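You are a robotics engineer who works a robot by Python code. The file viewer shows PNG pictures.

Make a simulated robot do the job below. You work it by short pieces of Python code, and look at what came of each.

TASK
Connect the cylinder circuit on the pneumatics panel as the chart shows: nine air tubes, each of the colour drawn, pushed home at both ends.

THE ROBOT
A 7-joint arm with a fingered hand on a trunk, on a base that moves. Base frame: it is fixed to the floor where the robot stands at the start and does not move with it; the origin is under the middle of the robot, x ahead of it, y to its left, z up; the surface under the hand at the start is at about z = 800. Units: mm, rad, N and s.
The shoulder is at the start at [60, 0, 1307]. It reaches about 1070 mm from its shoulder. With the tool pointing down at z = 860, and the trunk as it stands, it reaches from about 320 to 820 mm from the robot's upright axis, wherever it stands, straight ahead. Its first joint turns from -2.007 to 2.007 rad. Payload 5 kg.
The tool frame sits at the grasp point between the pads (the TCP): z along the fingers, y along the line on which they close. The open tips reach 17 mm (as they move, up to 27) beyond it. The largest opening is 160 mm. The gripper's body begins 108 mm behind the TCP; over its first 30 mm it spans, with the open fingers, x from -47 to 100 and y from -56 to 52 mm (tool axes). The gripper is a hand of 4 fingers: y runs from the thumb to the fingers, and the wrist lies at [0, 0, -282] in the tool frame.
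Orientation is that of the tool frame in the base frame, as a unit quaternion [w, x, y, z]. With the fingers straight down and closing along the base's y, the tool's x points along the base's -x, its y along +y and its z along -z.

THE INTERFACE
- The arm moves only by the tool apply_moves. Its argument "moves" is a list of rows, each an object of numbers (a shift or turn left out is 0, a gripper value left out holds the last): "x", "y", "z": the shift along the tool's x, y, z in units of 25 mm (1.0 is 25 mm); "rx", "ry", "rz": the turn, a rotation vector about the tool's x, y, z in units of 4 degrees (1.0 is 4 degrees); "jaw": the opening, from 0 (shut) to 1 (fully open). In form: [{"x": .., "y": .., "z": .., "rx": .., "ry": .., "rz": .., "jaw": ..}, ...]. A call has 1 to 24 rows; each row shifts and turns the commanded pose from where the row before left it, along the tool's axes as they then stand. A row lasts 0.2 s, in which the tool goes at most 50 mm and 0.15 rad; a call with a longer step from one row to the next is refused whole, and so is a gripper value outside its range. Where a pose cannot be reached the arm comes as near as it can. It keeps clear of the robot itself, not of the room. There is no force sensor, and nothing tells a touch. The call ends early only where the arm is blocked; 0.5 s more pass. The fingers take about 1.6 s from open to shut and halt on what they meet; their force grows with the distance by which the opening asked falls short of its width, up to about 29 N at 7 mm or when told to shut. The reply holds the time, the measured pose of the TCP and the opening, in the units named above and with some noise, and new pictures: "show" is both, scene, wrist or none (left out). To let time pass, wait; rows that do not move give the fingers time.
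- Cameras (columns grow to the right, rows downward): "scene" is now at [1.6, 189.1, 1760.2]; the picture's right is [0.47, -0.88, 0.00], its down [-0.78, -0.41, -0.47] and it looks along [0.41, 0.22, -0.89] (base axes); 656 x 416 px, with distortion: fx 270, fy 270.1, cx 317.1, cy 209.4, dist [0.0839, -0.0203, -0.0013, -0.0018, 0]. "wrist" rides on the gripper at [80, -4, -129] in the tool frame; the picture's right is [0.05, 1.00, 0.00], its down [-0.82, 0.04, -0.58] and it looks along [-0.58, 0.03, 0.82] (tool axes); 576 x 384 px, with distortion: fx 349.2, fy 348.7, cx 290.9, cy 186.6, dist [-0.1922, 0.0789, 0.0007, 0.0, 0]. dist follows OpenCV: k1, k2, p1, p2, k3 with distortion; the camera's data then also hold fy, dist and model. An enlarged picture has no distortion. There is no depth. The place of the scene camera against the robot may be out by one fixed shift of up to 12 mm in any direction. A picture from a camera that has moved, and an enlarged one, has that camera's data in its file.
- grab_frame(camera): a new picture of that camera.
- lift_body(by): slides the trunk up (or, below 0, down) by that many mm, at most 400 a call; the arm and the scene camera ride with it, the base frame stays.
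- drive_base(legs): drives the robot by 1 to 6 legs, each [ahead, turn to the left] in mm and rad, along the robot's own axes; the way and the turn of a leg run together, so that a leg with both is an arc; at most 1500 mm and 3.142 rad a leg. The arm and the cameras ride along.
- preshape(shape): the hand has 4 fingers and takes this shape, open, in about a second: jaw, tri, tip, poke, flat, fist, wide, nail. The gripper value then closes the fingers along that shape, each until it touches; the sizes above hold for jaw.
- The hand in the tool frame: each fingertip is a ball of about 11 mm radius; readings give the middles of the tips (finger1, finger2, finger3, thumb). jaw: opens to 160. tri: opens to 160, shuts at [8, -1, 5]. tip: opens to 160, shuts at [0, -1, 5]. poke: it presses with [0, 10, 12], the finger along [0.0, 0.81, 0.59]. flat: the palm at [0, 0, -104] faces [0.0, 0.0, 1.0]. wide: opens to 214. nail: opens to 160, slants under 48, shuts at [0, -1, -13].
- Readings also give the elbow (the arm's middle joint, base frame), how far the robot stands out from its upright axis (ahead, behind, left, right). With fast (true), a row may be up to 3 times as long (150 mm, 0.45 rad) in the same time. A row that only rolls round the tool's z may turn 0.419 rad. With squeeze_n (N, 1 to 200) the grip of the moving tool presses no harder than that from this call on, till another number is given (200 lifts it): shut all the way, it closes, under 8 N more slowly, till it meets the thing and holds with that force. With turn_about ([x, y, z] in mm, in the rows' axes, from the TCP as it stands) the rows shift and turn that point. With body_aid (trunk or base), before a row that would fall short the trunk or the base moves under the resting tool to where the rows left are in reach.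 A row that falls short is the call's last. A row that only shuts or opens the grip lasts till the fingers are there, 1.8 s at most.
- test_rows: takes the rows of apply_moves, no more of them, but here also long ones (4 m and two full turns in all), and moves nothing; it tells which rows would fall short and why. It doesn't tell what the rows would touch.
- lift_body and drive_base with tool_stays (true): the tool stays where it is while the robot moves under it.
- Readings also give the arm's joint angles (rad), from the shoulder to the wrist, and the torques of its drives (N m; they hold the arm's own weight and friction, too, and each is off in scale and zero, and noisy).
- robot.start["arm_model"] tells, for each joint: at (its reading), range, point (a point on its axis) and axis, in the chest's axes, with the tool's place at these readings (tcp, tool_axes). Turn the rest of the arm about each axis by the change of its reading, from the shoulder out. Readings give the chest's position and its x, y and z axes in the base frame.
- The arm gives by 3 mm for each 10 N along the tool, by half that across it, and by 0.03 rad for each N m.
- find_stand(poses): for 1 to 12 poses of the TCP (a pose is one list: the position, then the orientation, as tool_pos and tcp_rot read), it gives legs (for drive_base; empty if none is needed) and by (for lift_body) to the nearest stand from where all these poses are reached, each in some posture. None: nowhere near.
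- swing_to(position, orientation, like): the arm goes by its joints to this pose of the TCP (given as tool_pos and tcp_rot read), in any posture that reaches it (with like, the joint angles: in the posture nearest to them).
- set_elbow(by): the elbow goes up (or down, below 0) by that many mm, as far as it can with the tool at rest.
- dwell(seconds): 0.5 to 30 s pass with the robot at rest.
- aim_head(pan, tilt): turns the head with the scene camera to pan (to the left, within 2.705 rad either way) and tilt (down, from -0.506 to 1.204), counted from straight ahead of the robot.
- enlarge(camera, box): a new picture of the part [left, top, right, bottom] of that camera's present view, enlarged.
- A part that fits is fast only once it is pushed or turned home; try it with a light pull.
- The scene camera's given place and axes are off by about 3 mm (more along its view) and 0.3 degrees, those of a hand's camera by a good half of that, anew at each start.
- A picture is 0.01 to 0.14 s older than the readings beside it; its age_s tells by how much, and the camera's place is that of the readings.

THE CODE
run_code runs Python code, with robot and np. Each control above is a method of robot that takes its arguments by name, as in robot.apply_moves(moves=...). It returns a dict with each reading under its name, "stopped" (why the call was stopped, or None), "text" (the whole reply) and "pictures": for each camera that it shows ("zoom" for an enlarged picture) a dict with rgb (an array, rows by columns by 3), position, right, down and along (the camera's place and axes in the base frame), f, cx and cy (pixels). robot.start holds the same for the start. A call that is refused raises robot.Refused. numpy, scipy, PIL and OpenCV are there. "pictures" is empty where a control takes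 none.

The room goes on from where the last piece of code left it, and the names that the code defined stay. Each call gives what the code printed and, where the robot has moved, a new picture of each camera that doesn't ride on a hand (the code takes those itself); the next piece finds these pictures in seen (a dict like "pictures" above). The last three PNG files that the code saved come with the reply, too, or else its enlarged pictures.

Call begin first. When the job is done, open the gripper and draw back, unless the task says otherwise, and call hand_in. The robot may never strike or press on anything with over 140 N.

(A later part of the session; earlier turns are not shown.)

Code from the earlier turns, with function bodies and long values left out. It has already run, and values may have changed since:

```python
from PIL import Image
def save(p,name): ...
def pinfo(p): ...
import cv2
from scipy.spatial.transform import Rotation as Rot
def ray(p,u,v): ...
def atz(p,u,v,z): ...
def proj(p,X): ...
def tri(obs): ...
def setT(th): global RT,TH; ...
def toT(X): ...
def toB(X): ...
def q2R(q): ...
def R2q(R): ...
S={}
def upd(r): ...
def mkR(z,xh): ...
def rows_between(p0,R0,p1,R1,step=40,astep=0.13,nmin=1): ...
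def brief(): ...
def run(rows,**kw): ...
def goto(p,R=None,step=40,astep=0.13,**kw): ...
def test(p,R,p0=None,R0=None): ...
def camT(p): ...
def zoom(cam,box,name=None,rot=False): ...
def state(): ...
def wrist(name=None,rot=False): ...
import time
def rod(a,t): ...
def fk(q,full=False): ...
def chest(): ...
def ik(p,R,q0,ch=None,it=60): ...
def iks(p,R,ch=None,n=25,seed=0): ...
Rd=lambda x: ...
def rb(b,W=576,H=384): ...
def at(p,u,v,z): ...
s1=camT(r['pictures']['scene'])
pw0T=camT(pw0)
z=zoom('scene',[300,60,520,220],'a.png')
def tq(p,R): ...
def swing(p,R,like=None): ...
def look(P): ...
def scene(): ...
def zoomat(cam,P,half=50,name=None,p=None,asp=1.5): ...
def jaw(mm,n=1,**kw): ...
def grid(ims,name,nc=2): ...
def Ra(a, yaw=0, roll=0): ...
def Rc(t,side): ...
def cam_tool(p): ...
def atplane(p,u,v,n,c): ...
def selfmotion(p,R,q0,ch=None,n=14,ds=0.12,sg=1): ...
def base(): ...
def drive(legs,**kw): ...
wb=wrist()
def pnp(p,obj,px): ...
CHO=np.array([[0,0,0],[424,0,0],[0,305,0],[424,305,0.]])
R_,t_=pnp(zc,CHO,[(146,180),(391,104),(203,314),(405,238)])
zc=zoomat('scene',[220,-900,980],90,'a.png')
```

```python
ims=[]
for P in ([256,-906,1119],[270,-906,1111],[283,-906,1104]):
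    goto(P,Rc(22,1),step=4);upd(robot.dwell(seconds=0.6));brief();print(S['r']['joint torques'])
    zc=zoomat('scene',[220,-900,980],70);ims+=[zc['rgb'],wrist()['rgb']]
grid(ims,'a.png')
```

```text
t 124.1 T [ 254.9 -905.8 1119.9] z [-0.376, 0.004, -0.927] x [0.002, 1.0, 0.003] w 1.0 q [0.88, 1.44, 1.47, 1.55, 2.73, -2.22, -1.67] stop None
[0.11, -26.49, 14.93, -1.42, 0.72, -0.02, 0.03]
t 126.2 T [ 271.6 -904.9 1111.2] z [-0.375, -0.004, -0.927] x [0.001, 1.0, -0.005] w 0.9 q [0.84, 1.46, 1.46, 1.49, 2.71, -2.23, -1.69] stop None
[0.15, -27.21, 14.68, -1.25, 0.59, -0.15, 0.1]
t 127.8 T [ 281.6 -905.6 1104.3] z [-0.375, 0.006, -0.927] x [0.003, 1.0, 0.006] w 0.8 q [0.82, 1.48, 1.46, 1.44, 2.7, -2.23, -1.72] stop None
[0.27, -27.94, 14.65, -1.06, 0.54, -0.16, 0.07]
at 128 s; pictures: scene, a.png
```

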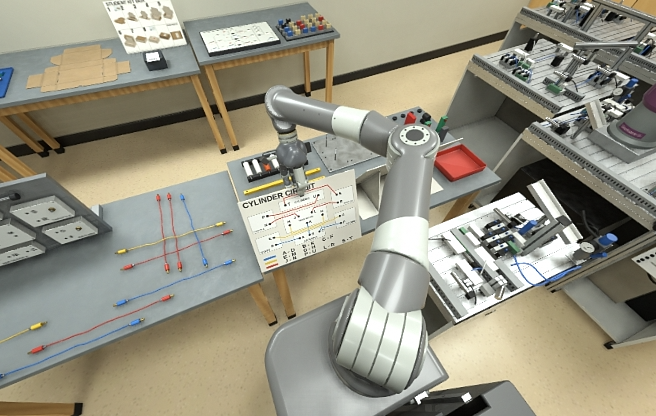

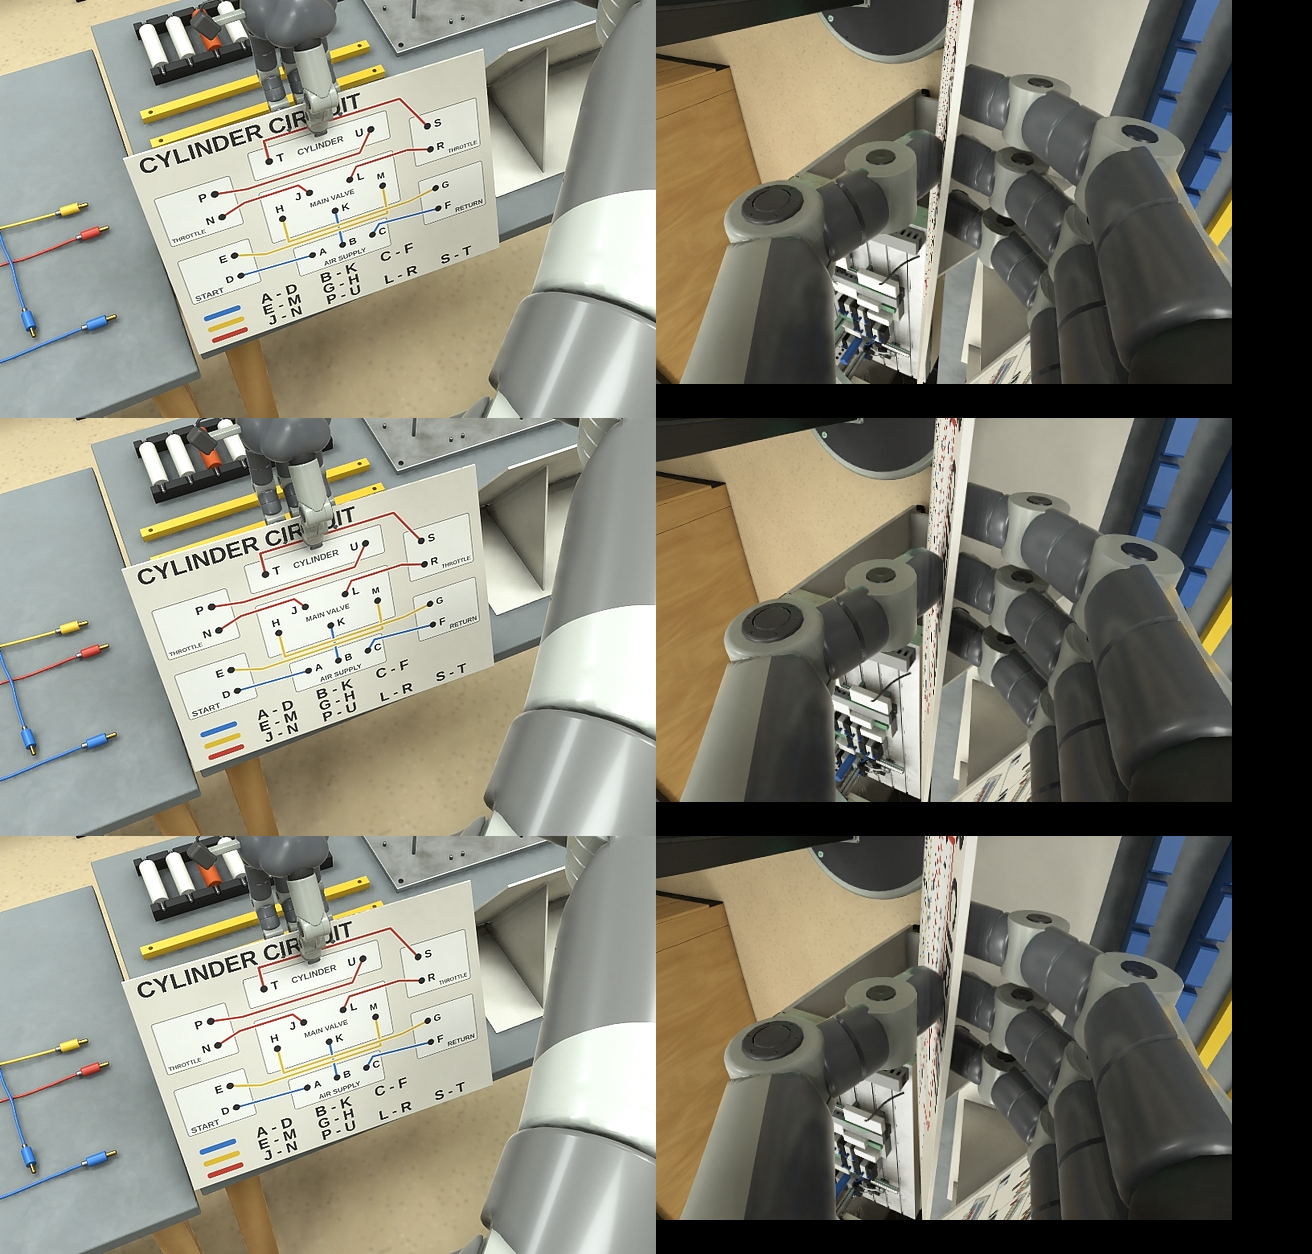

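```python
R_,t_=pnp(zc,CHO,[(122,982-836),(471,880-836),(194,1190-836),(492,1085-836)]);print(CHO@R_.T+t_, np.degrees(np.arctan2(-R_[0,1],-R_[2,1])))
goto([292,-906,1099],Rc(22,1),step=3);upd(robot.dwell(seconds=0.6));brief();print(S['r']['joint torques'])
zc=zoomat('scene',[220,-900,980],70,'a.png');wrist('b.png')
```

```text
[[  300.8  -695.7  1121.9]
 [  285.4 -1119.4  1121.2]
 [  164.7  -690.3   849. ]
 [  149.3 -1114.1   848.3]] 26.504725387066575
t 129.6 T [ 292.5 -905.9 1097.6] z [-0.376, 0.004, -0.927] x [0.002, 1.0, 0.003] w 0.8 q [0.79, 1.49, 1.45, 1.4, 2.7, -2.24, -1.74] stop None
[-0.11, -27.71, 13.77, -1.05, 0.55, -0.16, 0.1]
at 130 s; pictures: scene, a.png, b.png
```

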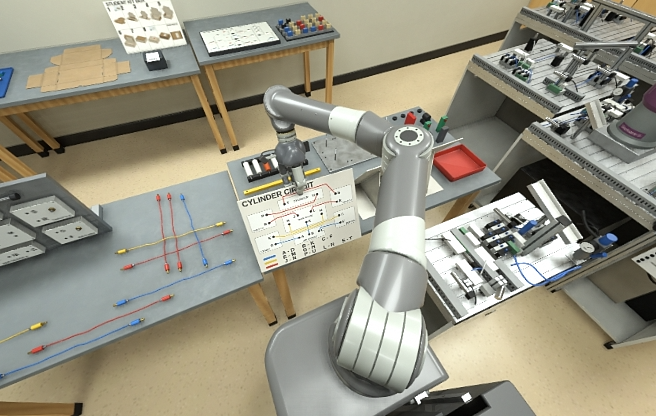

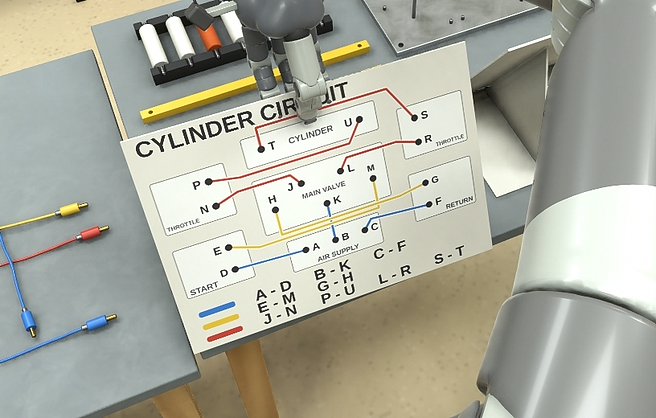

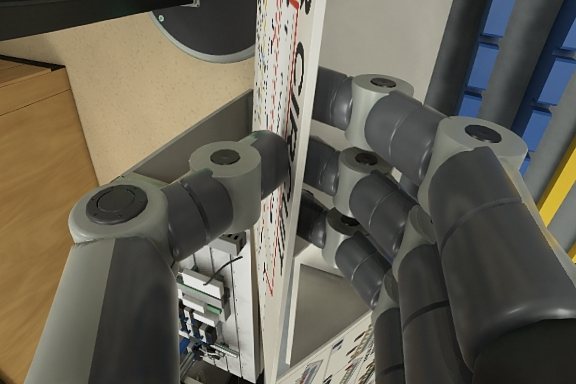

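```python
goto([295,-906,1096.5],Rc(22,1),step=3)
jaw(8,2);jaw(40,2);brief();CH_PARK=(S['p'].copy(),S['R'].copy())
wa=wrist()
goto([312,-906,1150],Rc(15,1),step=10);goto([312,-906,1200],Rc(0,1),step=20);brief()
zc=zoomat('scene',[220,-900,980],70,'a.png');grid([wa['rgb'],wrist()['rgb']],'b.png')
```

```text
t 132.7 T [ 294.9 -907.2 1096.5] z [-0.373, -0.005, -0.928] x [-0.006, 1.0, -0.003] w 40.4 q [0.78, 1.49, 1.45, 1.39, 2.69, -2.24, -1.74] stop None
t 135.5 T [ 310.4 -904.5 1200.3] z [0.003, 0.003, -1.0] x [0.001, 1.0, 0.003] w 40.7 q [0.98, 1.44, 1.71, 1.72, 2.42, -2.08, -1.68] stop None
at 135 s; pictures: scene, a.png, b.png
```

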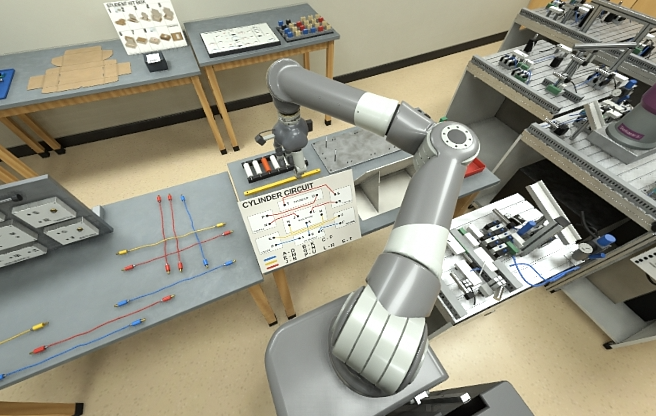

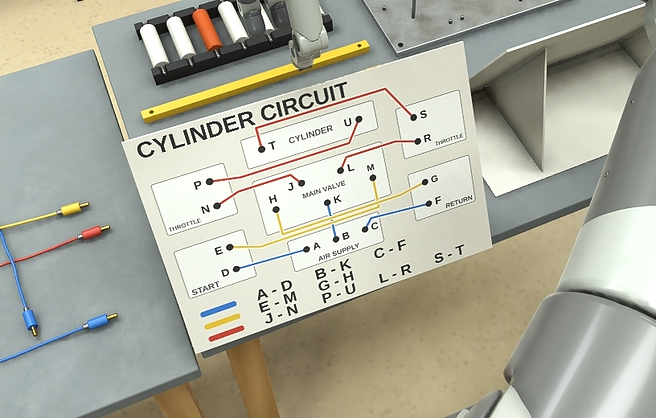

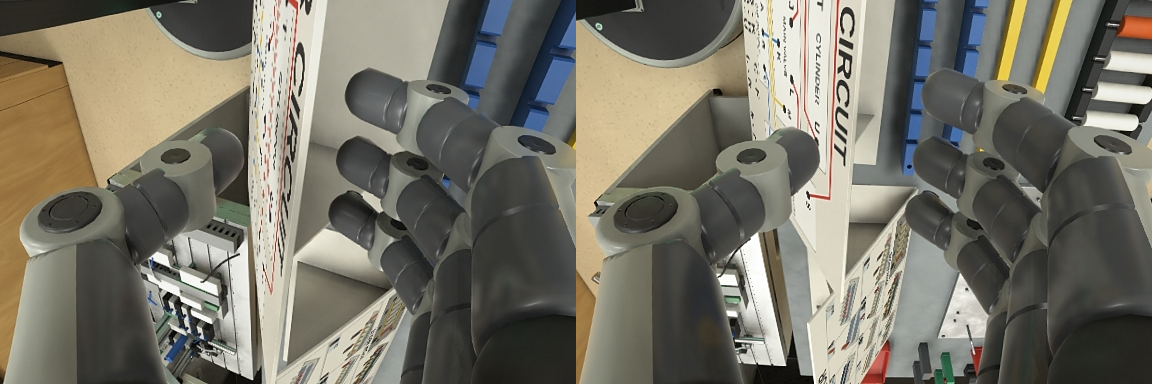

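```python
goto([312,-906,1280],Rc(0,1));brief()
drive([[0,1.571]]);drive([[845,0]]);b=base();drive([[0,-b[2]]]);brief()
for q,el,m in sorted(iks([420,120,1150],Ra(20),n=40),key=lambda t:-t[2])[:10]: print('  ',np.round(q,2).tolist(),el,round(m,2))
s=look([500,100,900]);zoomat('scene',[603,125,960],55,'a.png')
```

```text
t 136.3 T [ 312.3 -904.8 1281. ] z [-0.0, -0.004, -1.0] x [-0.001, 1.0, -0.004] w 40.7 q [0.96, 1.28, 1.76, 1.62, 2.62, -2.16, -1.68] stop None
base [-307.5 -847.2] 1.556 None
base [-300.7    0.7] 1.558 None
base [-297.3    4.6] 0.003 None
t 149.4 T [ 323.5  -51.3 1280.1] z [-0.004, -0.002, -1.0] x [-0.003, 1.0, -0.002] w 40.7 q [0.96, 1.28, 1.75, 1.62, 2.62, -2.16, -1.68] stop None
   [0.51, 1.06, 0.86, 2.19, 0.68, -1.46, 1.22] [  83.3 -137.3 1537.4] 0.38
   [0.41, 0.97, 0.75, 2.19, 0.68, -1.42, 1.32] [  81.6 -103.7 1563.5] 0.38
   [0.31, 0.91, 0.64, 2.19, 0.68, -1.39, 1.41] [  78.3  -72.  1582.9] 0.38
   [0.38, 0.95, 0.72, 2.19, 0.68, -1.41, 1.35] [  80.6  -92.6 1570.9] 0.38
   [0.46, 1.01, 0.8, 2.19, 0.68, -1.44, 1.27] [  82.7 -119.5 1552. ] 0.38
   [0.41, 0.97, 0.75, 2.19, 0.68, -1.42, 1.32] [  81.5 -102.7 1564.2] 0.38
   [0.22, 0.86, 0.55, 2.19, 0.68, -1.36, 1.49] [  74.4  -44.5 1596.3] 0.38
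   [0.37, 0.94, 0.71, 2.19, 0.68, -1.41, 1.36] [  80.4  -90.  1572.5] 0.38
   [0.57, 1.13, 0.94, 2.19, 0.67, -1.49, 1.13] [  83.1 -162.4 1513. ] 0.38
   [0.67, 1.28, 1.06, 2.19, 0.65, -1.54, 0.98] [  79.  -201.2 1463.4] 0.38
at 151 s; pictures: scene, a.png
```

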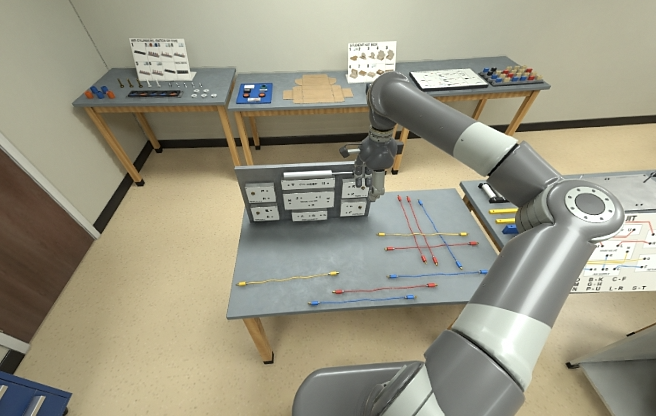

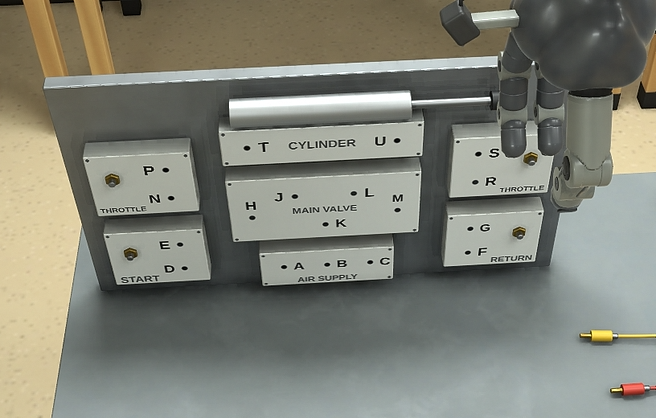

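```python
zp=zoomat('scene',[603,125,960],55)
px=dict(T=(246,148),U=(398,140),P=(166,170),N=(171,198),E=(180,244),D=(184,268),J=(294,196),L=(355,193),H=(252,217),M=(398,210),K=(326,224),A=(284,267),B=(328,264),C=(371,262),S=(478,154),R=(474,182),G=(471,229),F=(468,252))
PORT={k:atplane(zp,u,v,[1,0,0],603) for k,(u,v) in px.items()}
for k in PORT: print(k,PORT[k])
KNOB=[atplane(zp,u,v,[1,0,0],600) for u,v in((113,180),(131,254),(530,158),(519,232))];print(KNOB)
upd(robot.preshape(shape='tip'))
goto([400,-20,1250],Ra(80));brief()
goto([450,60,1150],Ra(30));brief()
goto([480,125,1060],Ra(5));brief();print(toT(S['r']['elbow']))
wrist('a.png')
```

```text
T [ 603.   217.9 1067.3]
U [ 603.    46.2 1068.8]
P [ 603.   311.1 1039.5]
N [603.  311.2 994.7]
E [603.  310.6 915.3]
D [603.  311.1 870.8]
J [603.  167.4 988.2]
L [603.   95.1 988.3]
H [603.  219.3 956.3]
M [603.   42.8 956. ]
K [603.  130.6 937.8]
A [603.  185.6 863. ]
B [603.  129.6 864.4]
C [603.   74.7 863.9]
S [ 603.   -47.4 1041.7]
R [603.  -46.5 997. ]
G [603.  -49.6 916. ]
F [603.  -49.2 873.5]
[array([ 600. ,  372.2, 1030.6]), array([600. , 371.7, 905. ]), array([ 600. , -108.5, 1034.3]), array([ 600. , -110.2,  909.3])]
t 154.7 T [ 399.3  -21.1 1250.7] z [0.173, 0.005, -0.985] x [0.985, 0.001, 0.173] w 159.4 q [0.87, 1.07, 1.44, 1.57, 2.43, -1.58, -0.44] stop None
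t 156.6 T [ 450.    60.6 1149.9] z [0.865, -0.004, -0.502] x [0.502, 0.001, 0.865] w 159.4 q [0.88, 1.36, 1.24, 2.11, 0.77, -1.26, 0.54] stop None
t 157.9 T [ 481.   126.9 1060.1] z [0.996, 0.004, -0.086] x [0.086, -0.005, 0.996] w 159.4 q [0.68, 1.79, 1.03, 1.84, 0.03, -1.54, 0.9] stop None
[  76.2 -201.8 1265. ]
at 158 s; pictures: scene, a.png
```

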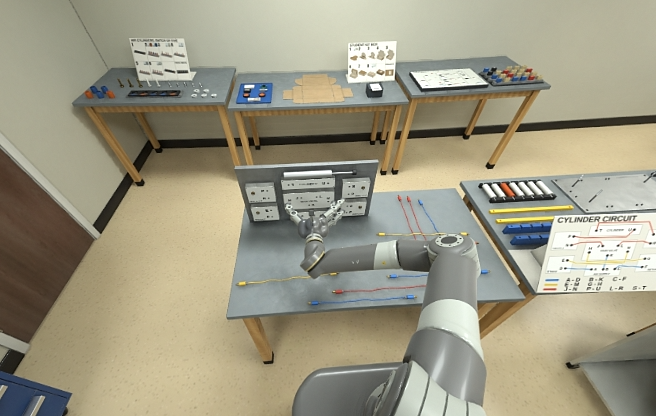

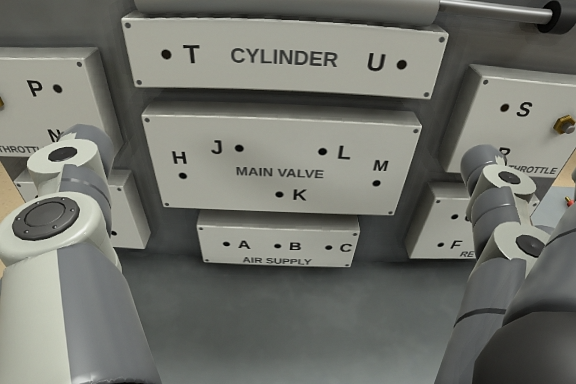

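```python
np.set_printoptions(precision=2,suppress=True,linewidth=170)
for i in range(5):
    state();p=wrist();c=cam_tool(p)
    print(S['p'],np.round(S['R'][:,2],4).tolist(),'| cam',p['position'],np.round(p['along'],4).tolist(),'| rel',c['position'],S['r']['chest position'])
zk=zoomat('wrist',PORT['J'],32,'a.png');print(pinfo(zk));print(proj(zk,PORT['J']))
```

```text
[ 481.08  126.57 1059.9 ] [0.9963, 0.0016, -0.0861] | cam [ 359.51  127.06 1150.8 ] [0.7643, -0.0241, -0.6443] | rel [  80.09   -1.09 -128.94] [-220.5, -201.2, 1368.0]
[ 481.29  126.65 1059.8 ] [0.9963, 0.0042, -0.086] | cam [ 359.71  127.42 1152.  ] [0.7644, -0.0258, -0.6441] | rel [  81.39   -1.71 -129.06] [-220.5, -200.9, 1368.0]
[ 481.29  126.65 1059.8 ] [0.9963, 0.0016, -0.0861] | cam [ 359.71  127.42 1152.  ] [0.7645, -0.0259, -0.6441] | rel [  81.39   -1.38 -129.06] [-220.5, -201.0, 1368.0]
[ 481.22  126.58 1059.8 ] [0.9963, 0.0016, -0.0861] | cam [ 359.64  127.35 1152.  ] [0.7644, -0.0258, -0.6441] | rel [  81.39   -1.38 -129.06] [-220.5, -201.0, 1368.0]
[ 481.22  126.58 1059.8 ] [0.9963, 0.0016, -0.0861] | cam [ 359.64  127.35 1152.  ] [0.7644, -0.0258, -0.6441] | rel [  81.39   -1.38 -129.06] [-220.5, -201.0, 1368.0]
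{'position': [359.6395, 127.3487, 1152.0], 'right': [0.0059, -0.9989, 0.0471], 'down': [-0.6447, -0.0398, -0.7634], 'along': [0.7644, -0.0258, -0.6441], 'f': 2033.1, 'cx': 621.3, 'cy': 434.2, 'age_s': 0.043, 'rgb': (384, 576, 3)}
[[297.2  200.05]]
at 160 s; pictures: scene, a.png
```

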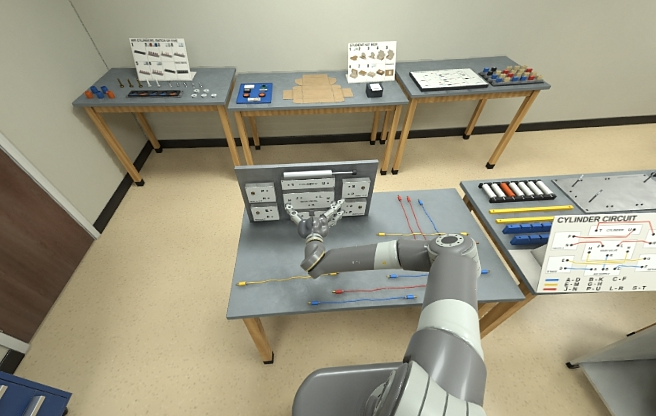

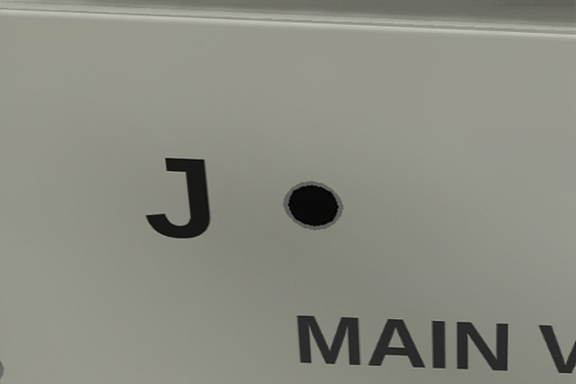

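```python
import pickle
def tiles(n=3):
    out=[]
    for j in range(n):
        for i in range(n):
            w=576/n;h=384/n
            out.append(zoom('wrist',[max(0,i*w-9),max(0,j*h-6),min(576,(i+1)*w+9),min(384,(j+1)*h+6)]))
    return out
VIEWS=[]
def grabview():
    state();p=wrist();t=tiles();VIEWS.append(dict(full=p,tiles=t,p=S['p'].copy(),R=S['R'].copy(),q=S['r']['joint angles']))
t0=time.time()
grabview()
for P,R_ in [([490,290,1060],Ra(5)),([500,280,960],Ra(10,5)),([500,130,950],Ra(10)),([500,-20,960],Ra(10,-5)),([490,-30,1060],Ra(5)),([500,20,1120],Ra(15,20)),([520,130,1110],Ra(20)),([500,240,1120],Ra(15,-15)),([420,130,1130],Ra(5))]:
    goto(P,R_);brief();grabview()
print(time.time()-t0)
grid([v['full']['rgb'] for v in VIEWS],'a.png',3)
```

```text
t 162.4 T [ 489.91  287.27 1057.5 ] z [0.996, -0.005, -0.085] x [0.085, 0.004, 0.996] w 159.4 q [0.32, 1.93, 1.22, 1.59, 0.15, -1.67, 0.82] stop None
t 163.9 T [498.63 280.5  961.  ] z [0.982, 0.085, -0.166] x [0.165, 0.016, 0.986] w 159.4 q [0.3, 1.95, 1.08, 1.45, 0.05, -1.44, 0.89] stop None
t 165.6 T [500.86 129.45 952.1 ] z [0.985, 0.011, -0.171] x [0.171, 0.003, 0.985] w 159.4 q [0.58, 1.89, 0.95, 1.59, -0.03, -1.41, 0.96] stop None
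t 167.3 T [500.46 -19.29 957.  ] z [0.982, -0.08, -0.174] x [0.173, -0.016, 0.985] w 159.4 q [0.8, 1.79, 0.85, 1.65, -0.1, -1.33, 1.04] stop None
t 168.8 T [ 489.44  -32.12 1062.3 ] z [0.996, -0.001, -0.094] x [0.094, 0.003, 0.996] w 159.4 q [0.92, 1.61, 0.88, 1.86, -0.16, -1.3, 1.03] stop None
t 170.4 T [ 499.77   21.3  1119.1 ] z [0.908, 0.331, -0.256] x [0.242, 0.084, 0.967] w 159.4 q [0.9, 1.3, 0.89, 1.9, -0.37, -0.76, 1.1] stop None
t 171.9 T [ 516.6   130.63 1110.2 ] z [0.939, -0.001, -0.343] x [0.343, -0.0, 0.939] w 159.4 q [0.47, 1.27, 0.89, 1.85, 0.56, -1.27, 0.99] stop None
t 173.6 T [ 500.33  237.33 1118.6 ] z [0.932, -0.256, -0.257] x [0.247, -0.069, 0.966] w 159.4 q [0.15, 1.45, 1.02, 1.62, 0.98, -1.86, 1.15] stop None
t 176.1 T [ 420.96  130.17 1132.2 ] z [0.996, -0.007, -0.089] x [0.089, -0.002, 0.996] w 159.4 q [0.47, 1.31, 0.8, 2.12, 0.52, -1.88, 1.4] stop None
50.322078227996826
at 177 s; pictures: scene, a.png
```

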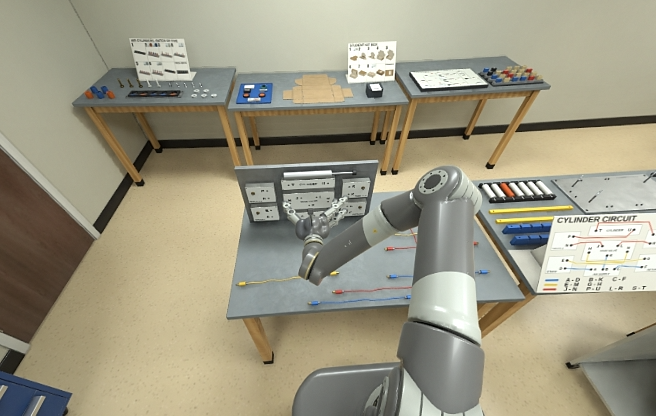

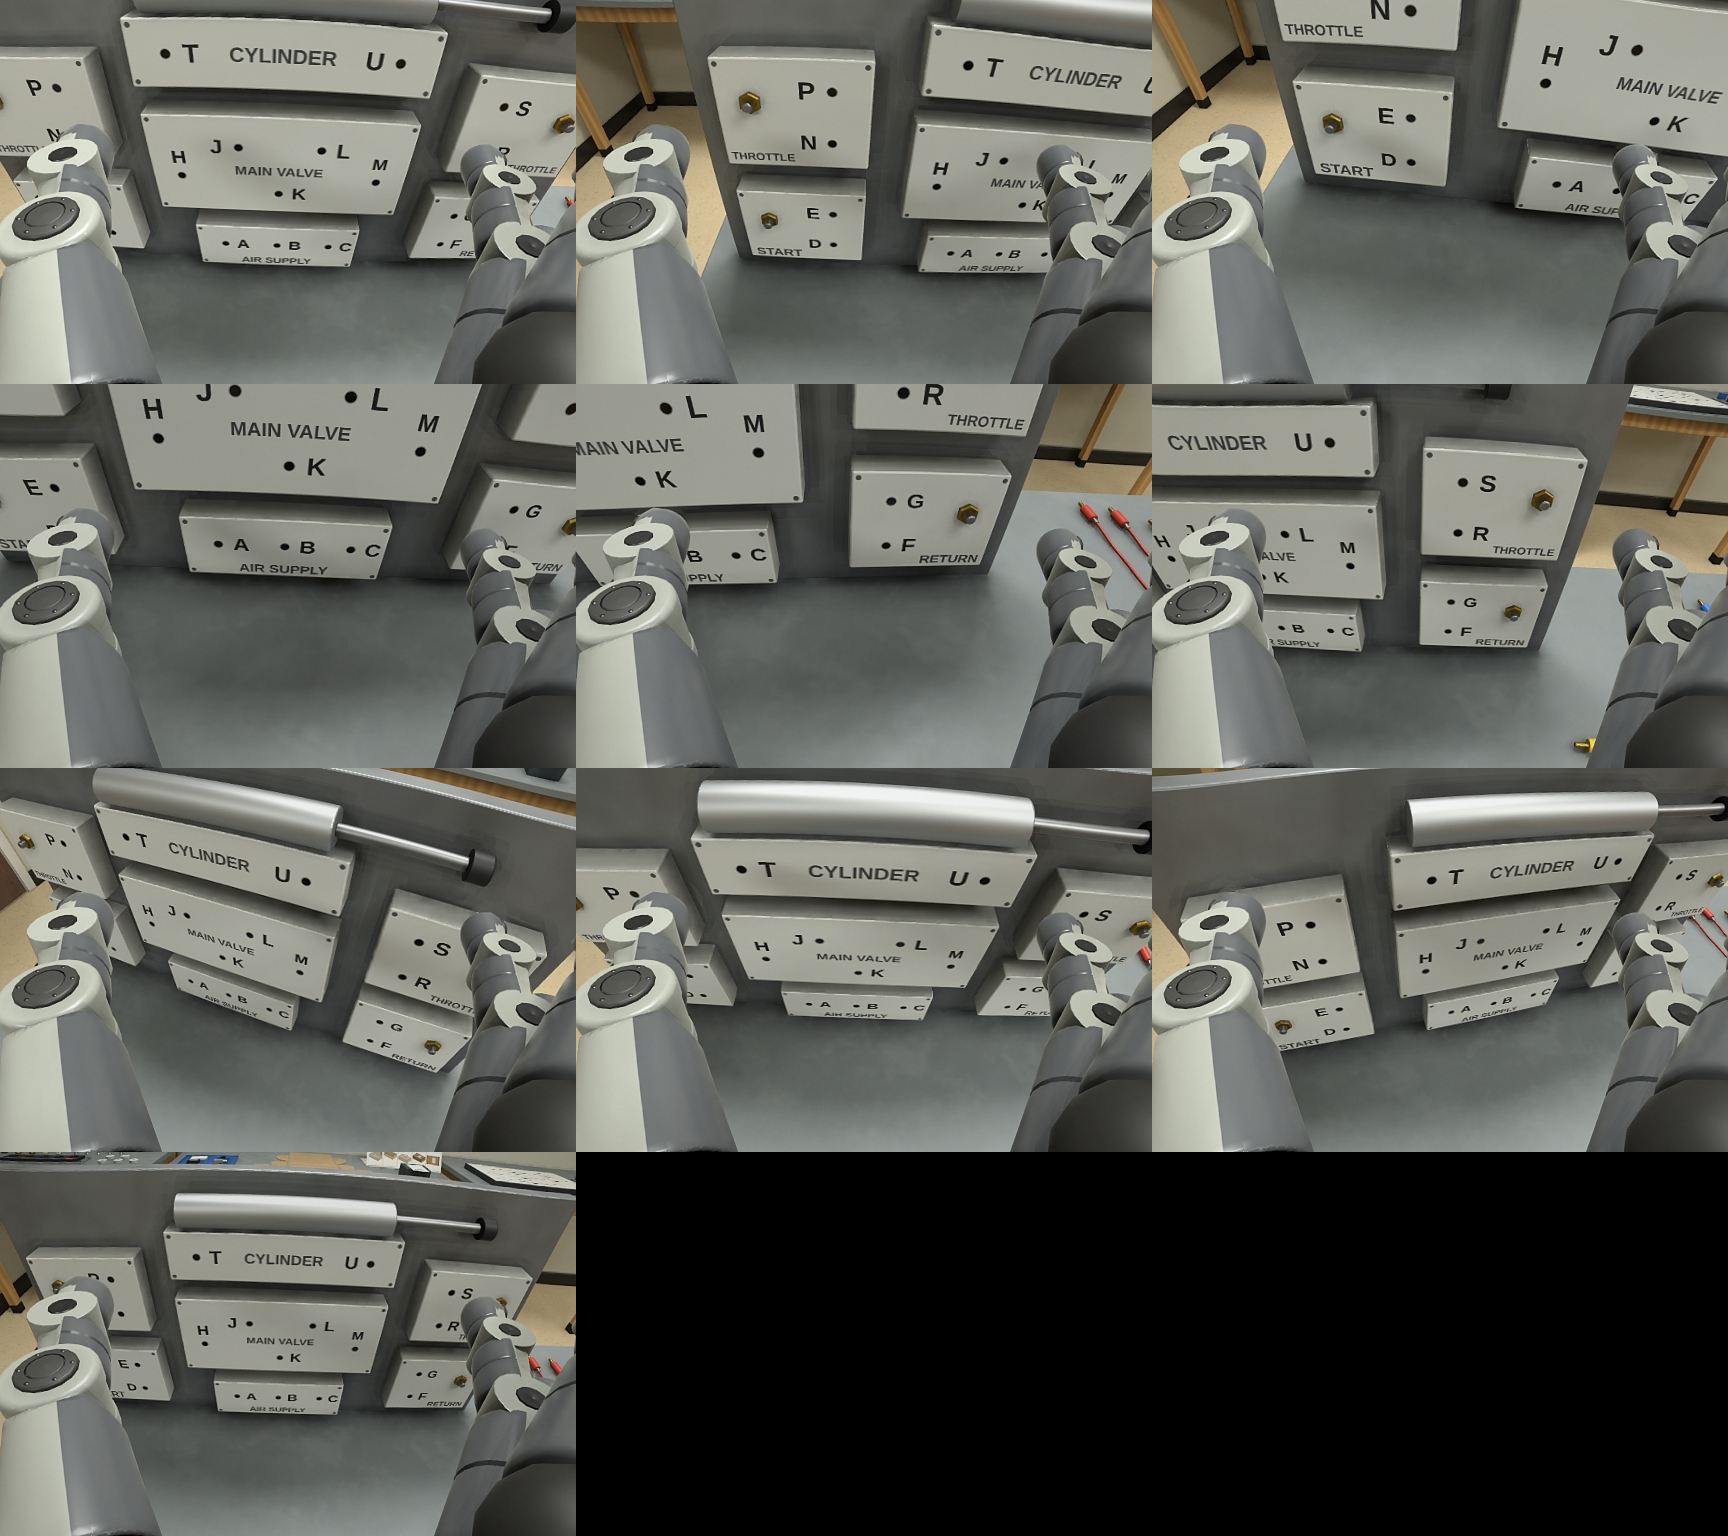

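```python
from scipy import ndimage as ndi
from scipy.optimize import least_squares
def camR(p): return np.stack([p['right'],p['down'],p['along']],1)
def orth(R):
    U,_,Vt=np.linalg.svd(R);return U@Vt
def Kof(p): return np.array([[p['f'],0,p['cx']],[0,p.get('fy',p['f']),p['cy']],[0,0,1.]])
XF=603.
def rectify(p,C,R,res=0.2,bounds=None):
    H,W=p['rgb'].shape[:2];K=Kof(p)
    if bounds is None:
        cs=np.array([[0,0,1],[W,0,1],[0,H,1],[W,H,1.]])@np.linalg.inv(K).T@R.T
        cs[:,0]=np.maximum(cs[:,0],0.02)
        P=C+cs*((XF-C[0])/cs[:,0])[:,None]
        y1,y0=min(P[:,1].max(),420),max(P[:,1].min(),-160);z1,z0=min(P[:,2].max(),1100),max(P[:,2].min(),825)
    else: y1,y0,z1,z0=bounds
    if y1-y0<8 or z1-z0<8: return None
    w,h=int((y1-y0)/res),int((z1-z0)/res)
    A=np.stack([[0,-res,0],[0,0,-res],np.array([XF,y1,z1])-C],1);Hm=K@R.T@A
    im=cv2.warpPerspective(p['rgb'],Hm,(w,h),flags=cv2.INTER_LINEAR|cv2.WARP_INVERSE_MAP)
    m=cv2.warpPerspective(np.ones((H,W),np.uint8),Hm,(w,h),flags=cv2.INTER_NEAREST|cv2.WARP_INVERSE_MAP)
    return im,m,y1,z1
def blobs(p,C,R,res=0.2):
    o=rectify(p,C,R,res)
    if o is None: return []
    im,m,y1,z1=o;g=cv2.GaussianBlur(im.astype(np.float32).mean(2),(0,0),1.0)
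    k=int(10/res)|1;bg=cv2.morphologyEx(g,cv2.MORPH_CLOSE,cv2.getStructuringElement(cv2.MORPH_RECT,(k,k)))
    d=1-g/np.maximum(bg,1);sat=im.max(2).astype(int)-im.min(2)
    n,lab,st,ce=cv2.connectedComponentsWithStats((d>0.33).astype(np.uint8));out=[]
    for i in range(1,n):
        x,y,w,h,a=st[i];a=a*res*res
        if a<5 or a>130 or max(w,h)*res>22: continue
        e=5
        if x<e or y<e or x+w+e>g.shape[1] or y+h+e>g.shape[0]: continue
        sl=(slice(y-e,y+h+e),slice(x-e,x+w+e))
        if m[sl].min()==0: continue
        M=(lab[sl]==i);Md=cv2.dilate(M.astype(np.uint8),np.ones((3,3)))>0;ring=(cv2.dilate(M.astype(np.uint8),np.ones((9,9)))>0)&~(cv2.dilate(M.astype(np.uint8),np.ones((5,5)))>0)
        if np.percentile(d[sl][ring],80)>0.2 or np.percentile(sat[sl][Md|ring],95)>40: continue
        dm=np.percentile(d[sl][M],80);wt=np.clip((d[sl]/dm-0.35)/0.3,0,1)*Md
        cy,cx=ndi.center_of_mass(wt);P=np.array([XF,y1-(x-e+cx)*res,z1-(y-e+cy)*res])
        c=R.T@(P-C);out.append((P[1],P[2],wt.sum()*res*res,c[0]/c[2],c[1]/c[2],w*res,h*res))
    return out
def viewblobs(tl,C,R):
    B=[]
    for t in tl:
        for b in blobs(t,C,R):
            if not any(abs(b[0]-o[0])<1 and abs(b[1]-o[1])<1 for o in B): B.append(b)
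    return np.array(B).reshape(-1,7)
for v in VIEWS:
    v['C']=np.array(v['full']['position']);v['Rc']=orth(camR(v['full']));v['B']=viewblobs(v['tiles'],v['C'],v['Rc']);print(len(v['B']),end=' ')
cv=np.full((300*3,600*3,3),255,np.uint8)
for k,v in enumerate(VIEWS):
    col=tuple(int(c) for c in np.random.default_rng(k).integers(0,220,3))
    for b in v['B']: cv2.circle(cv,(int((430-b[0])*3),int((1110-b[1])*3)),int(np.sqrt(b[2]/np.pi)*3),col,1)
Image.fromarray(cv).save('a.png')
```

```text
98 74 55 57 50 75 103 102 97 93
at 177 s; pictures: a.png
```

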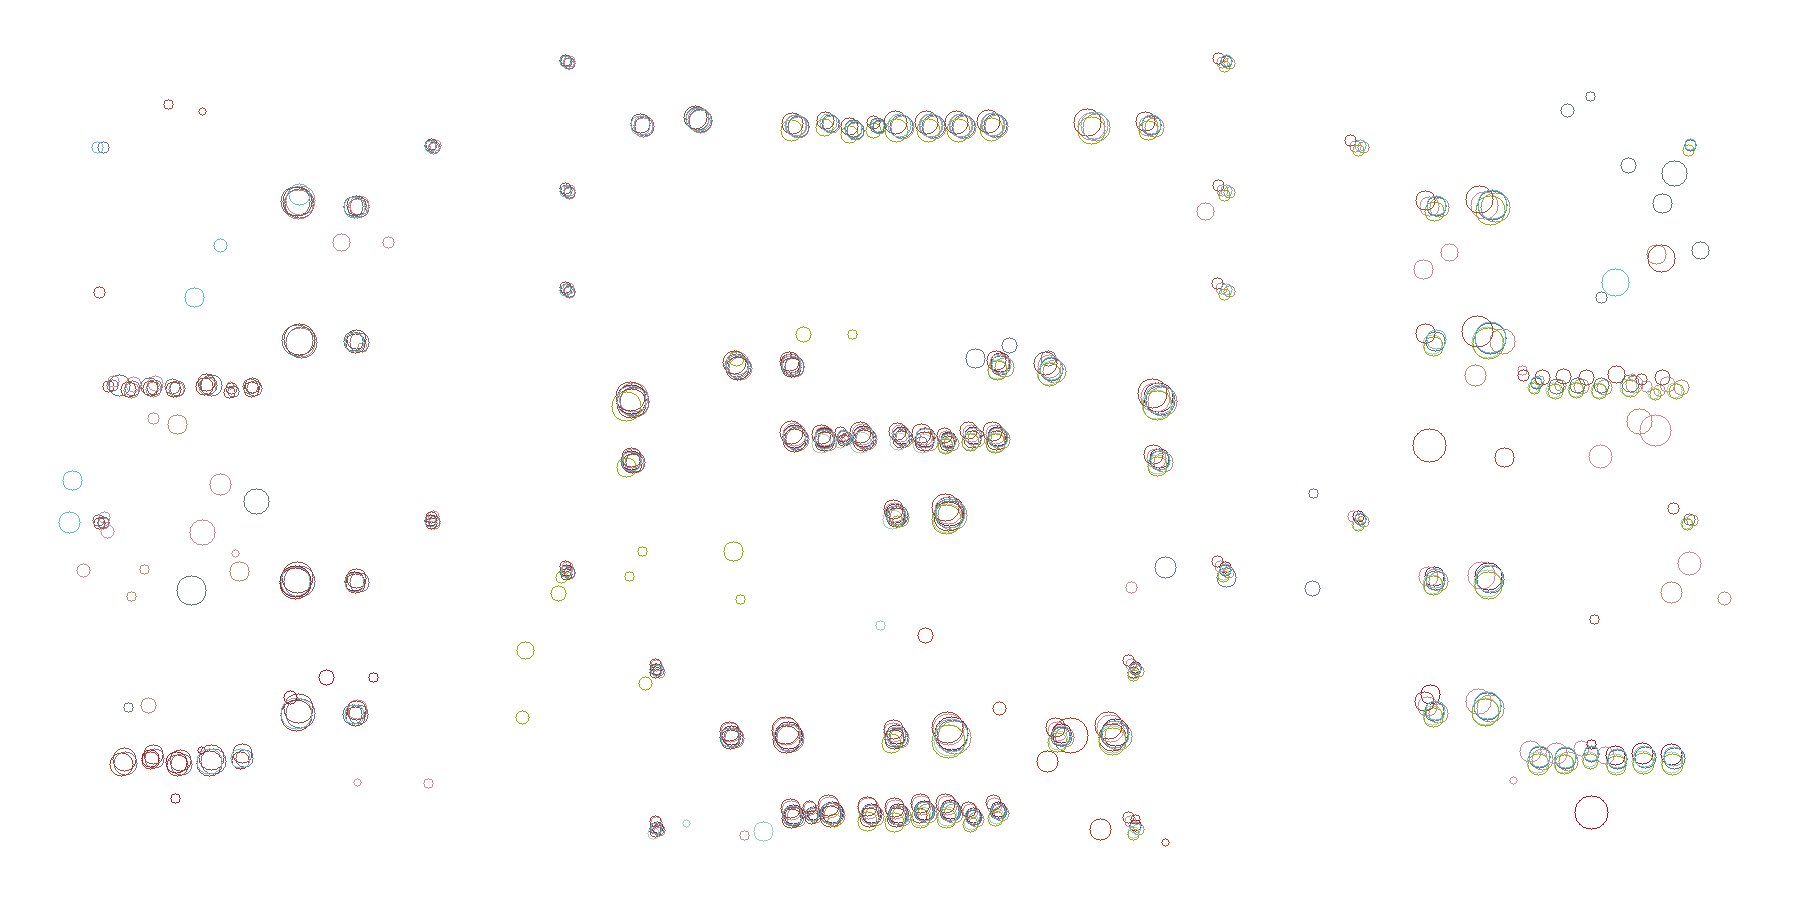

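```python
def rv2R(v): return Rot.from_rotvec(v).as_matrix()
def R2rv(R): return Rot.from_matrix(R).as_rotvec()
def toplane(B,C,R):
    d=np.c_[B[:,3:5],np.ones(len(B))]@R.T;return (C+d*((XF-C[0])/d[:,0])[:,None])[:,1:]
def cluster(rad):
    L=[]
    for k,v in enumerate(VIEWS):
        yz=toplane(v['B'],v['C2'],v['R2'])
        for j,b in enumerate(v['B']):
            best=None
            for l in L:
                d=np.linalg.norm(np.mean(l['yz'],0)-yz[j])
                if d<rad and abs(np.log(b[2]/np.median(l['a'])))<0.35 and k not in [o[0] for o in l['obs']] and (best is None or d<best[0]): best=(d,l)
            if best: l=best[1]
            else: l=dict(yz=[],a=[],obs=[]);L.append(l)
            l['yz'].append(yz[j]);l['a'].append(b[2]);l['obs'].append((k,j))
    return L
for v in VIEWS: v['C2'],v['R2']=v['C'].copy(),v['Rc'].copy()
PC=np.array([603,130,960.])
gm=np.zeros(12)
for rad,mn in((2.8,4),(1.2,2),(0.7,2)):
    L=[l for l in cluster(rad) if len(l['obs'])>=mn]
    oi=np.array([(i,k) for i,l in enumerate(L) for k,j in l['obs']]);ob=np.array([VIEWS[k]['B'][j,3:5] for l in L for k,j in l['obs']])
    nv=len(VIEWS);C0=np.array([v['C2'] for v in VIEWS]);R0=np.array([v['R2'] for v in VIEWS])
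    def unpack(x):
        d=x[12:12+6*nv].reshape(nv,6);return x[:12],C0+d[:,:3],np.array([rv2R(w/300)@R for w,R in zip(d[:,3:],R0)]),x[12+6*nv:].reshape(-1,2)
    def res(x):
        g,C,R,yz=unpack(x);P=np.c_[np.full(len(yz),XF),yz]
        c=np.einsum('nji,nj->ni',R[oi[:,1]],P[oi[:,0]]-C[oi[:,1]]);r=(c[:,:2]/c[:,2:]-ob)/0.0004
        G=rv2R(np.array([0,g[4],g[5]])/300);pr=[]
        for k,v in enumerate(VIEWS):
            Ct=v['C']+v['Rc']@g[6:9];Rt=v['Rc']@rv2R(g[9:12]/300)
            pr+=list((G@(C[k]-PC)+PC+[g[0],0,0]-Ct)/1.0)+list(R2rv(G@R[k]@Rt.T)/0.002)
        return np.r_[r.ravel(),pr,g[6:9]/2,g[9:12]/1.0,g[1:4]]
    x0=np.r_[gm,np.zeros(6*nv),np.array([np.mean(l['yz'],0) for l in L]).ravel()]
    so=least_squares(res,x0,loss='soft_l1',f_scale=1.5,max_nfev=25)
    gm,C,R,yz=unpack(so.x)
    for k,v in enumerate(VIEWS): v['C2'],v['R2']=C[k],R[k]
    r=so.fun[:2*len(ob)];print(len(L),len(ob),'median res',np.median(np.abs(r))*0.0004,'g',gm)
print(so.fun[2*len(ob):2*len(ob)+6*nv].reshape(nv,6))
LM=np.c_[yz,[np.median(l['a']) for l in L],[len(l['obs']) for l in L]]
for k in PORT:
    i=np.argmin(np.linalg.norm(LM[:,:2]-PORT[k][1:],axis=1));PORT[k]=np.r_[XF,LM[i,:2]];print(k,LM[i])
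```

```text
98 625 median res 6.893391228118828e-05 g [ 0.29 -0.    0.   -0.    0.31  0.42  0.62  0.6   1.74 -0.9   0.16  0.47]
107 703 median res 6.568542952627154e-05 g [ 0.2   0.    0.    0.    0.31  0.43  0.63  0.65  1.69 -0.87  0.17  0.49]
107 701 median res 6.473085823899922e-05 g [ 0.2  -0.   -0.   -0.    0.31  0.43  0.63  0.65  1.69 -0.86  0.17  0.49]
[[ 0.45  0.51  0.23  0.38  0.64  0.74]
 [-0.07  0.73 -0.08 -0.   -0.1  -0.02]
 [ 0.23  0.12  0.53 -0.36  0.33 -0.59]
 [ 0.08 -0.14 -0.83  1.3   0.65 -0.29]
 [-0.09 -0.88  0.69  0.21  0.08  0.26]
 [ 0.21 -0.27  0.53 -0.49 -0.42 -0.19]
 [-0.02 -0.15 -0.99 -0.02 -0.58  0.56]
 [-1.28  0.25  0.6  -1.33 -0.55  0.22]
 [-0.76 -0.31 -0.3   0.37 -0.41 -0.59]
 [ 1.09  0.11 -0.51  0.11  0.66 -0.19]]
T [ 215.06 1065.6    41.36    6.  ]
U [  45.26 1065.38   41.53    6.  ]
P [ 310.01 1038.78   41.81    6.  ]
N [310.04 993.88  41.83   5.  ]
E [310.19 914.    41.69   5.  ]
D [310.29 869.9   41.68   6.  ]
J [165.23 985.7   41.54   8.  ]
L [ 95.4 985.6  41.5   8. ]
H [218.25 953.8   41.55   9.  ]
M [ 42.48 953.56  41.32   8.  ]
K [130.37 935.65  41.6    9.  ]
A [185.42 861.75  41.66   8.  ]
B [130.55 861.57  41.37   9.  ]
C [ 75.59 861.7   41.51   9.  ]
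S [ -49.62 1038.26   41.47    6.  ]
R [-49.47 993.37  41.25   5.  ]
G [-49.37 913.48  41.52   7.  ]
F [-49.28 869.5   41.2    7.  ]
at 177 s; pictures: none, as the robot has not moved
```

```python
MP=gm[6:9].copy();MR=rv2R(gm[9:12]/300)
relp=np.array([v['R'].T@(v['C2']-v['p']) for v in VIEWS]);relR=Rot.from_matrix([v['R'].T@v['R2'] for v in VIEWS])
CT=relp.mean(0);RTC=relR.mean().as_matrix();print(CT,relp.std(0));print(np.round(RTC,4).tolist())
def undist(p,s=2):
    K=Kof(p);H,W=p['rgb'].shape[:2];f=p['f']*s;W2,H2=int(W*s*1.15),int(H*s*1.15)
    K2=np.array([[f,0,W2/2],[0,f,H2/2],[0,0,1.]])
    m1,m2=cv2.initUndistortRectifyMap(K,np.array(p['dist'],float),None,K2,(W2,H2),cv2.CV_32FC1)
    q=dict(p);q.update(rgb=cv2.remap(p['rgb'],m1,m2,cv2.INTER_CUBIC),f=f,fy=f,cx=W2/2,cy=H2/2,dist=None);return q
def camfix(p):
    R=orth(camR(p));return np.array(p['position'])+R@MP,R@MR
def withpose(p,C,R):
    q=dict(p);q.update(position=C,right=R[:,0],down=R[:,1],along=R[:,2]);return q
def locate(tl,verbose=False):
    C0,R0=camfix(tl[0]);B=viewblobs(tl,C0,R0);C,R=C0,R0
    if len(B)<3: return C0,R0,0,9,9
    yz=toplane(B,C,R);D=LM[None,:,:2]-yz[:,None,:];okA=np.abs(np.log(B[:,2][:,None]/LM[None,:,2]))<0.3
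    cand=D[(np.linalg.norm(D,axis=2)<7)&okA]
    if len(cand)<3: return C0,R0,0,9,9
    sc=[(((np.linalg.norm(D-c,axis=2)<1.3)&okA).any(1).sum()-0.01*np.linalg.norm(c)) for c in cand];sh=cand[int(np.argmax(sc))]
    x=np.zeros(6)
    for rad in(1.6,0.8,0.35):
        yz=toplane(B,C,R)+sh;sh=0;d=np.linalg.norm(LM[None,:,:2]-yz[:,None,:],axis=2)+99*(~okA);j=d.argmin(1);ok=d.min(1)<rad
        if ok.sum()<3: return C0,R0,0,9,9
        P=np.c_[np.full(ok.sum(),XF),LM[j[ok],:2]];ob=B[ok,3:5]
        def res(x):
            c=(P-(C0+x[:3]))@(rv2R(x[3:]/300)@R0);return np.r_[((c[:,:2]/c[:,2:]-ob)/0.00025).ravel(),x[:3]/1.2,x[3:]/0.9]
        so=least_squares(res,x,loss='soft_l1');x=so.x;C,R=C0+x[:3],rv2R(x[3:]/300)@R0
    cov=np.linalg.inv(so.jac.T@so.jac)
    rm=float(np.median(np.abs(so.fun[:-6])))
    if verbose: print('locate n',ok.sum(),'res',round(rm,2),'corr',x,'sd',np.sqrt(np.diag(cov)))
    return C,R,int(ok.sum()),rm,float(np.sqrt(np.diag(cov)[:3].sum()))
def toolfrom(C,R):
    Rt=R@RTC.T;return C-Rt@CT,Rt
for v in VIEWS[:10:2]:
    C,R,n,rm,sd=locate([undist(v['full'])]);print(n,rm,sd,toolfrom(C,R)[0]-toolfrom(v['C2'],v['R2'])[0],R2rv(R@v['R2'].T)*1000)
goto([545,130,990],Ra(35));brief();state()
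def vis(n=2):
    C,R,n,rm,sd=locate(tiles(n));p,Rt=toolfrom(C,R);return p,Rt,n,rm,sd
p1,R1,*o=vis();print(p1,S['p'],o)
for d in ([0,0,0],[0,0,0],[1,0,0],[0,1,0],[0,0,1],[3,0,0],[0,-0.5,0],[0,0,-0.5],[-10,0,0],[10,0,0]):
    dd=R1.T@np.array(d,float)/25
    run([dict(x=float(dd[0]),y=float(dd[1]),z=float(dd[2]))]);p2,R2,*o=vis();print(d,p2-p1,R2rv(R2@R1.T)*1000,'read-vis',S['p']-p2,o[0]);p1,R1=p2,R2
```

```text
[  79.81   -2.33 -128.75] [0.57 1.   0.62]
[[0.0505, -0.815, -0.5773], [0.9987, 0.0396, 0.0315], [-0.0028, -0.5782, 0.8159]]
71 0.5975145219460631 0.09812862312785293 [-0.1  -0.22 -0.05] [-0.18  1.   -0.12]
45 0.6214642413753246 0.1385535059906716 [-0.12 -0.22 -0.03] [-0.24  1.03 -0.02]
39 0.8197960271963955 0.15095320332843887 [-0.18 -0.16 -0.02] [-0.33  0.6  -0.17]
64 0.6831921505133232 0.11926022007565643 [-0.11 -0.21 -0.07] [-0.56  0.26 -0.34]
57 0.6330544355538716 0.12632384406488983 [-0.19 -0.12 -0.07] [-0.24  0.78 -0.5 ]
t 178.8 T [546.06 129.8  989.  ] z [0.823, -0.003, -0.568] x [0.568, 0.005, 0.823] w 159.4 q [0.25, 1.3, 0.64, 1.57, 0.67, -0.87, 0.92] stop None
[543.91 130.32 987.44] [545.92 129.66 989.4 ] [49, 0.4015519209508711, 0.06422475131302263]
[0, 0, 0] [ 0.02 -0.06 -0.04] [0.03 0.04 0.01] read-vis [ 2.07 -0.67  1.9 ] 49
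[0, 0, 0] [-0.06 -0.01 -0.01] [-0.03 -0.08 -0.03] read-vis [ 1.99 -0.67  1.9 ] 48
[1, 0, 0] [ 0.12 -0.93 -0.1 ] [-0.1  -0.13  0.04] read-vis [ 1.04 -0.19  0.2 ] 48
[0, 1, 0] [-0.01  0.98  0.79] [ 0.49  0.31 -0.01] read-vis [ 0.55 -0.83  0.71] 49
[0, 0, 1] [1.25 0.08 1.18] [-0.13 -0.07 -0.04] read-vis [ 1.71 -1.26  0.83] 46
[3, 0, 0] [ 2.09  0.03 -0.22] [-0.63  0.01  0.26] read-vis [ 1.   -0.11  0.15] 45
[0, -0.5, 0] [ 0.62 -1.59  0.83] [ 0.3  -0.26 -0.13] read-vis [ 0.94 -0.55  1.72] 46
[0, 0, -0.5] [-0.    0.12  0.01] [ 0.21  0.15 -0.09] read-vis [ 1.   -0.46  1.71] 46
[-10, 0, 0] [-9.72 -0.13 -0.56] [-0.61 -0.43  0.43] read-vis [ 2.17 -0.41  1.17] 50
[10, 0, 0] [9.73 0.51 0.29] [ 0.22  0.75 -0.17] read-vis [2.27 1.25 0.48] 45
at 185 s; pictures: scene, 374_zoom.png, 375_zoom.png, 376_zoom.png
```

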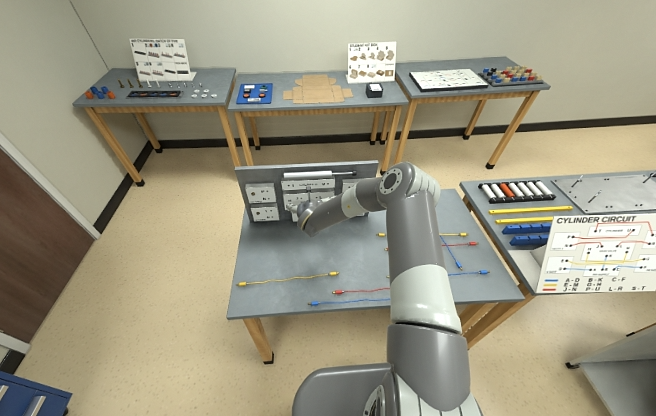

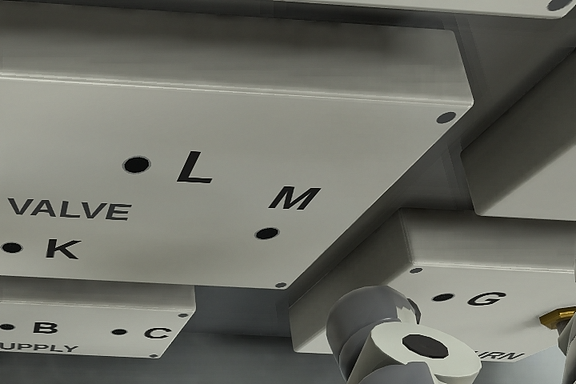

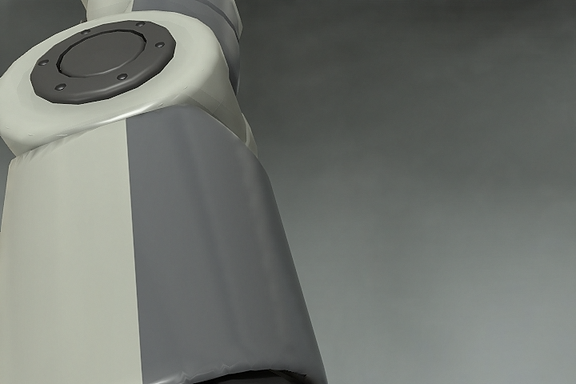

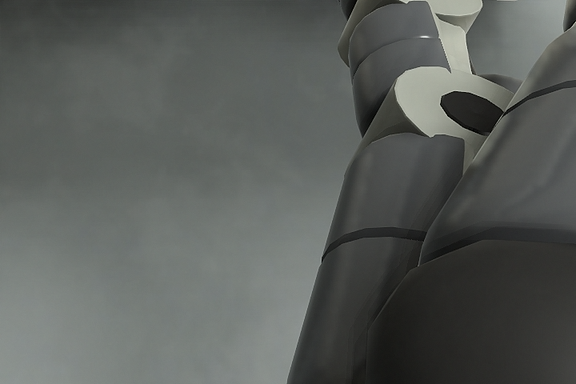

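```python
goto([450,60,1020],Ra(35,10));goto([300,-150,980],Ra(35,90));brief();print(toT(S['r']['elbow']))
jaw(45)
goto([284,-205,880],Ra(35,90));state();brief();print(toT(S['r']['elbow']),S['r']['fingertips'])
wa=wrist('a.png');za=zoomat('wrist',[284,-198,807],45,'b.png')
```

```text
t 189.7 T [ 300.77 -152.31  978.8 ] z [-0.007, 0.819, -0.573] x [0.002, 0.574, 0.819] w 159.4 q [1.18, 1.7, 1.16, 1.12, -1.01, 1.63, -0.86] stop None
[ -57.66 -333.18 1297.7 ]
t 194.0 T [ 283.47 -206.75  880.9 ] z [0.007, 0.816, -0.578] x [-0.001, 0.578, 0.816] w 45.0 q [1.08, 1.85, 1.06, 0.75, -1.02, 1.76, -1.16] stop None
[ -29.01 -300.28 1243.4 ] [[30.3, 124.2, -15.3], [0.6, 32.7, 6.2], [-30.2, 124.2, -14.7], [0.2, -35.1, 3.4]]
at 194 s; pictures: scene, a.png, b.png
```

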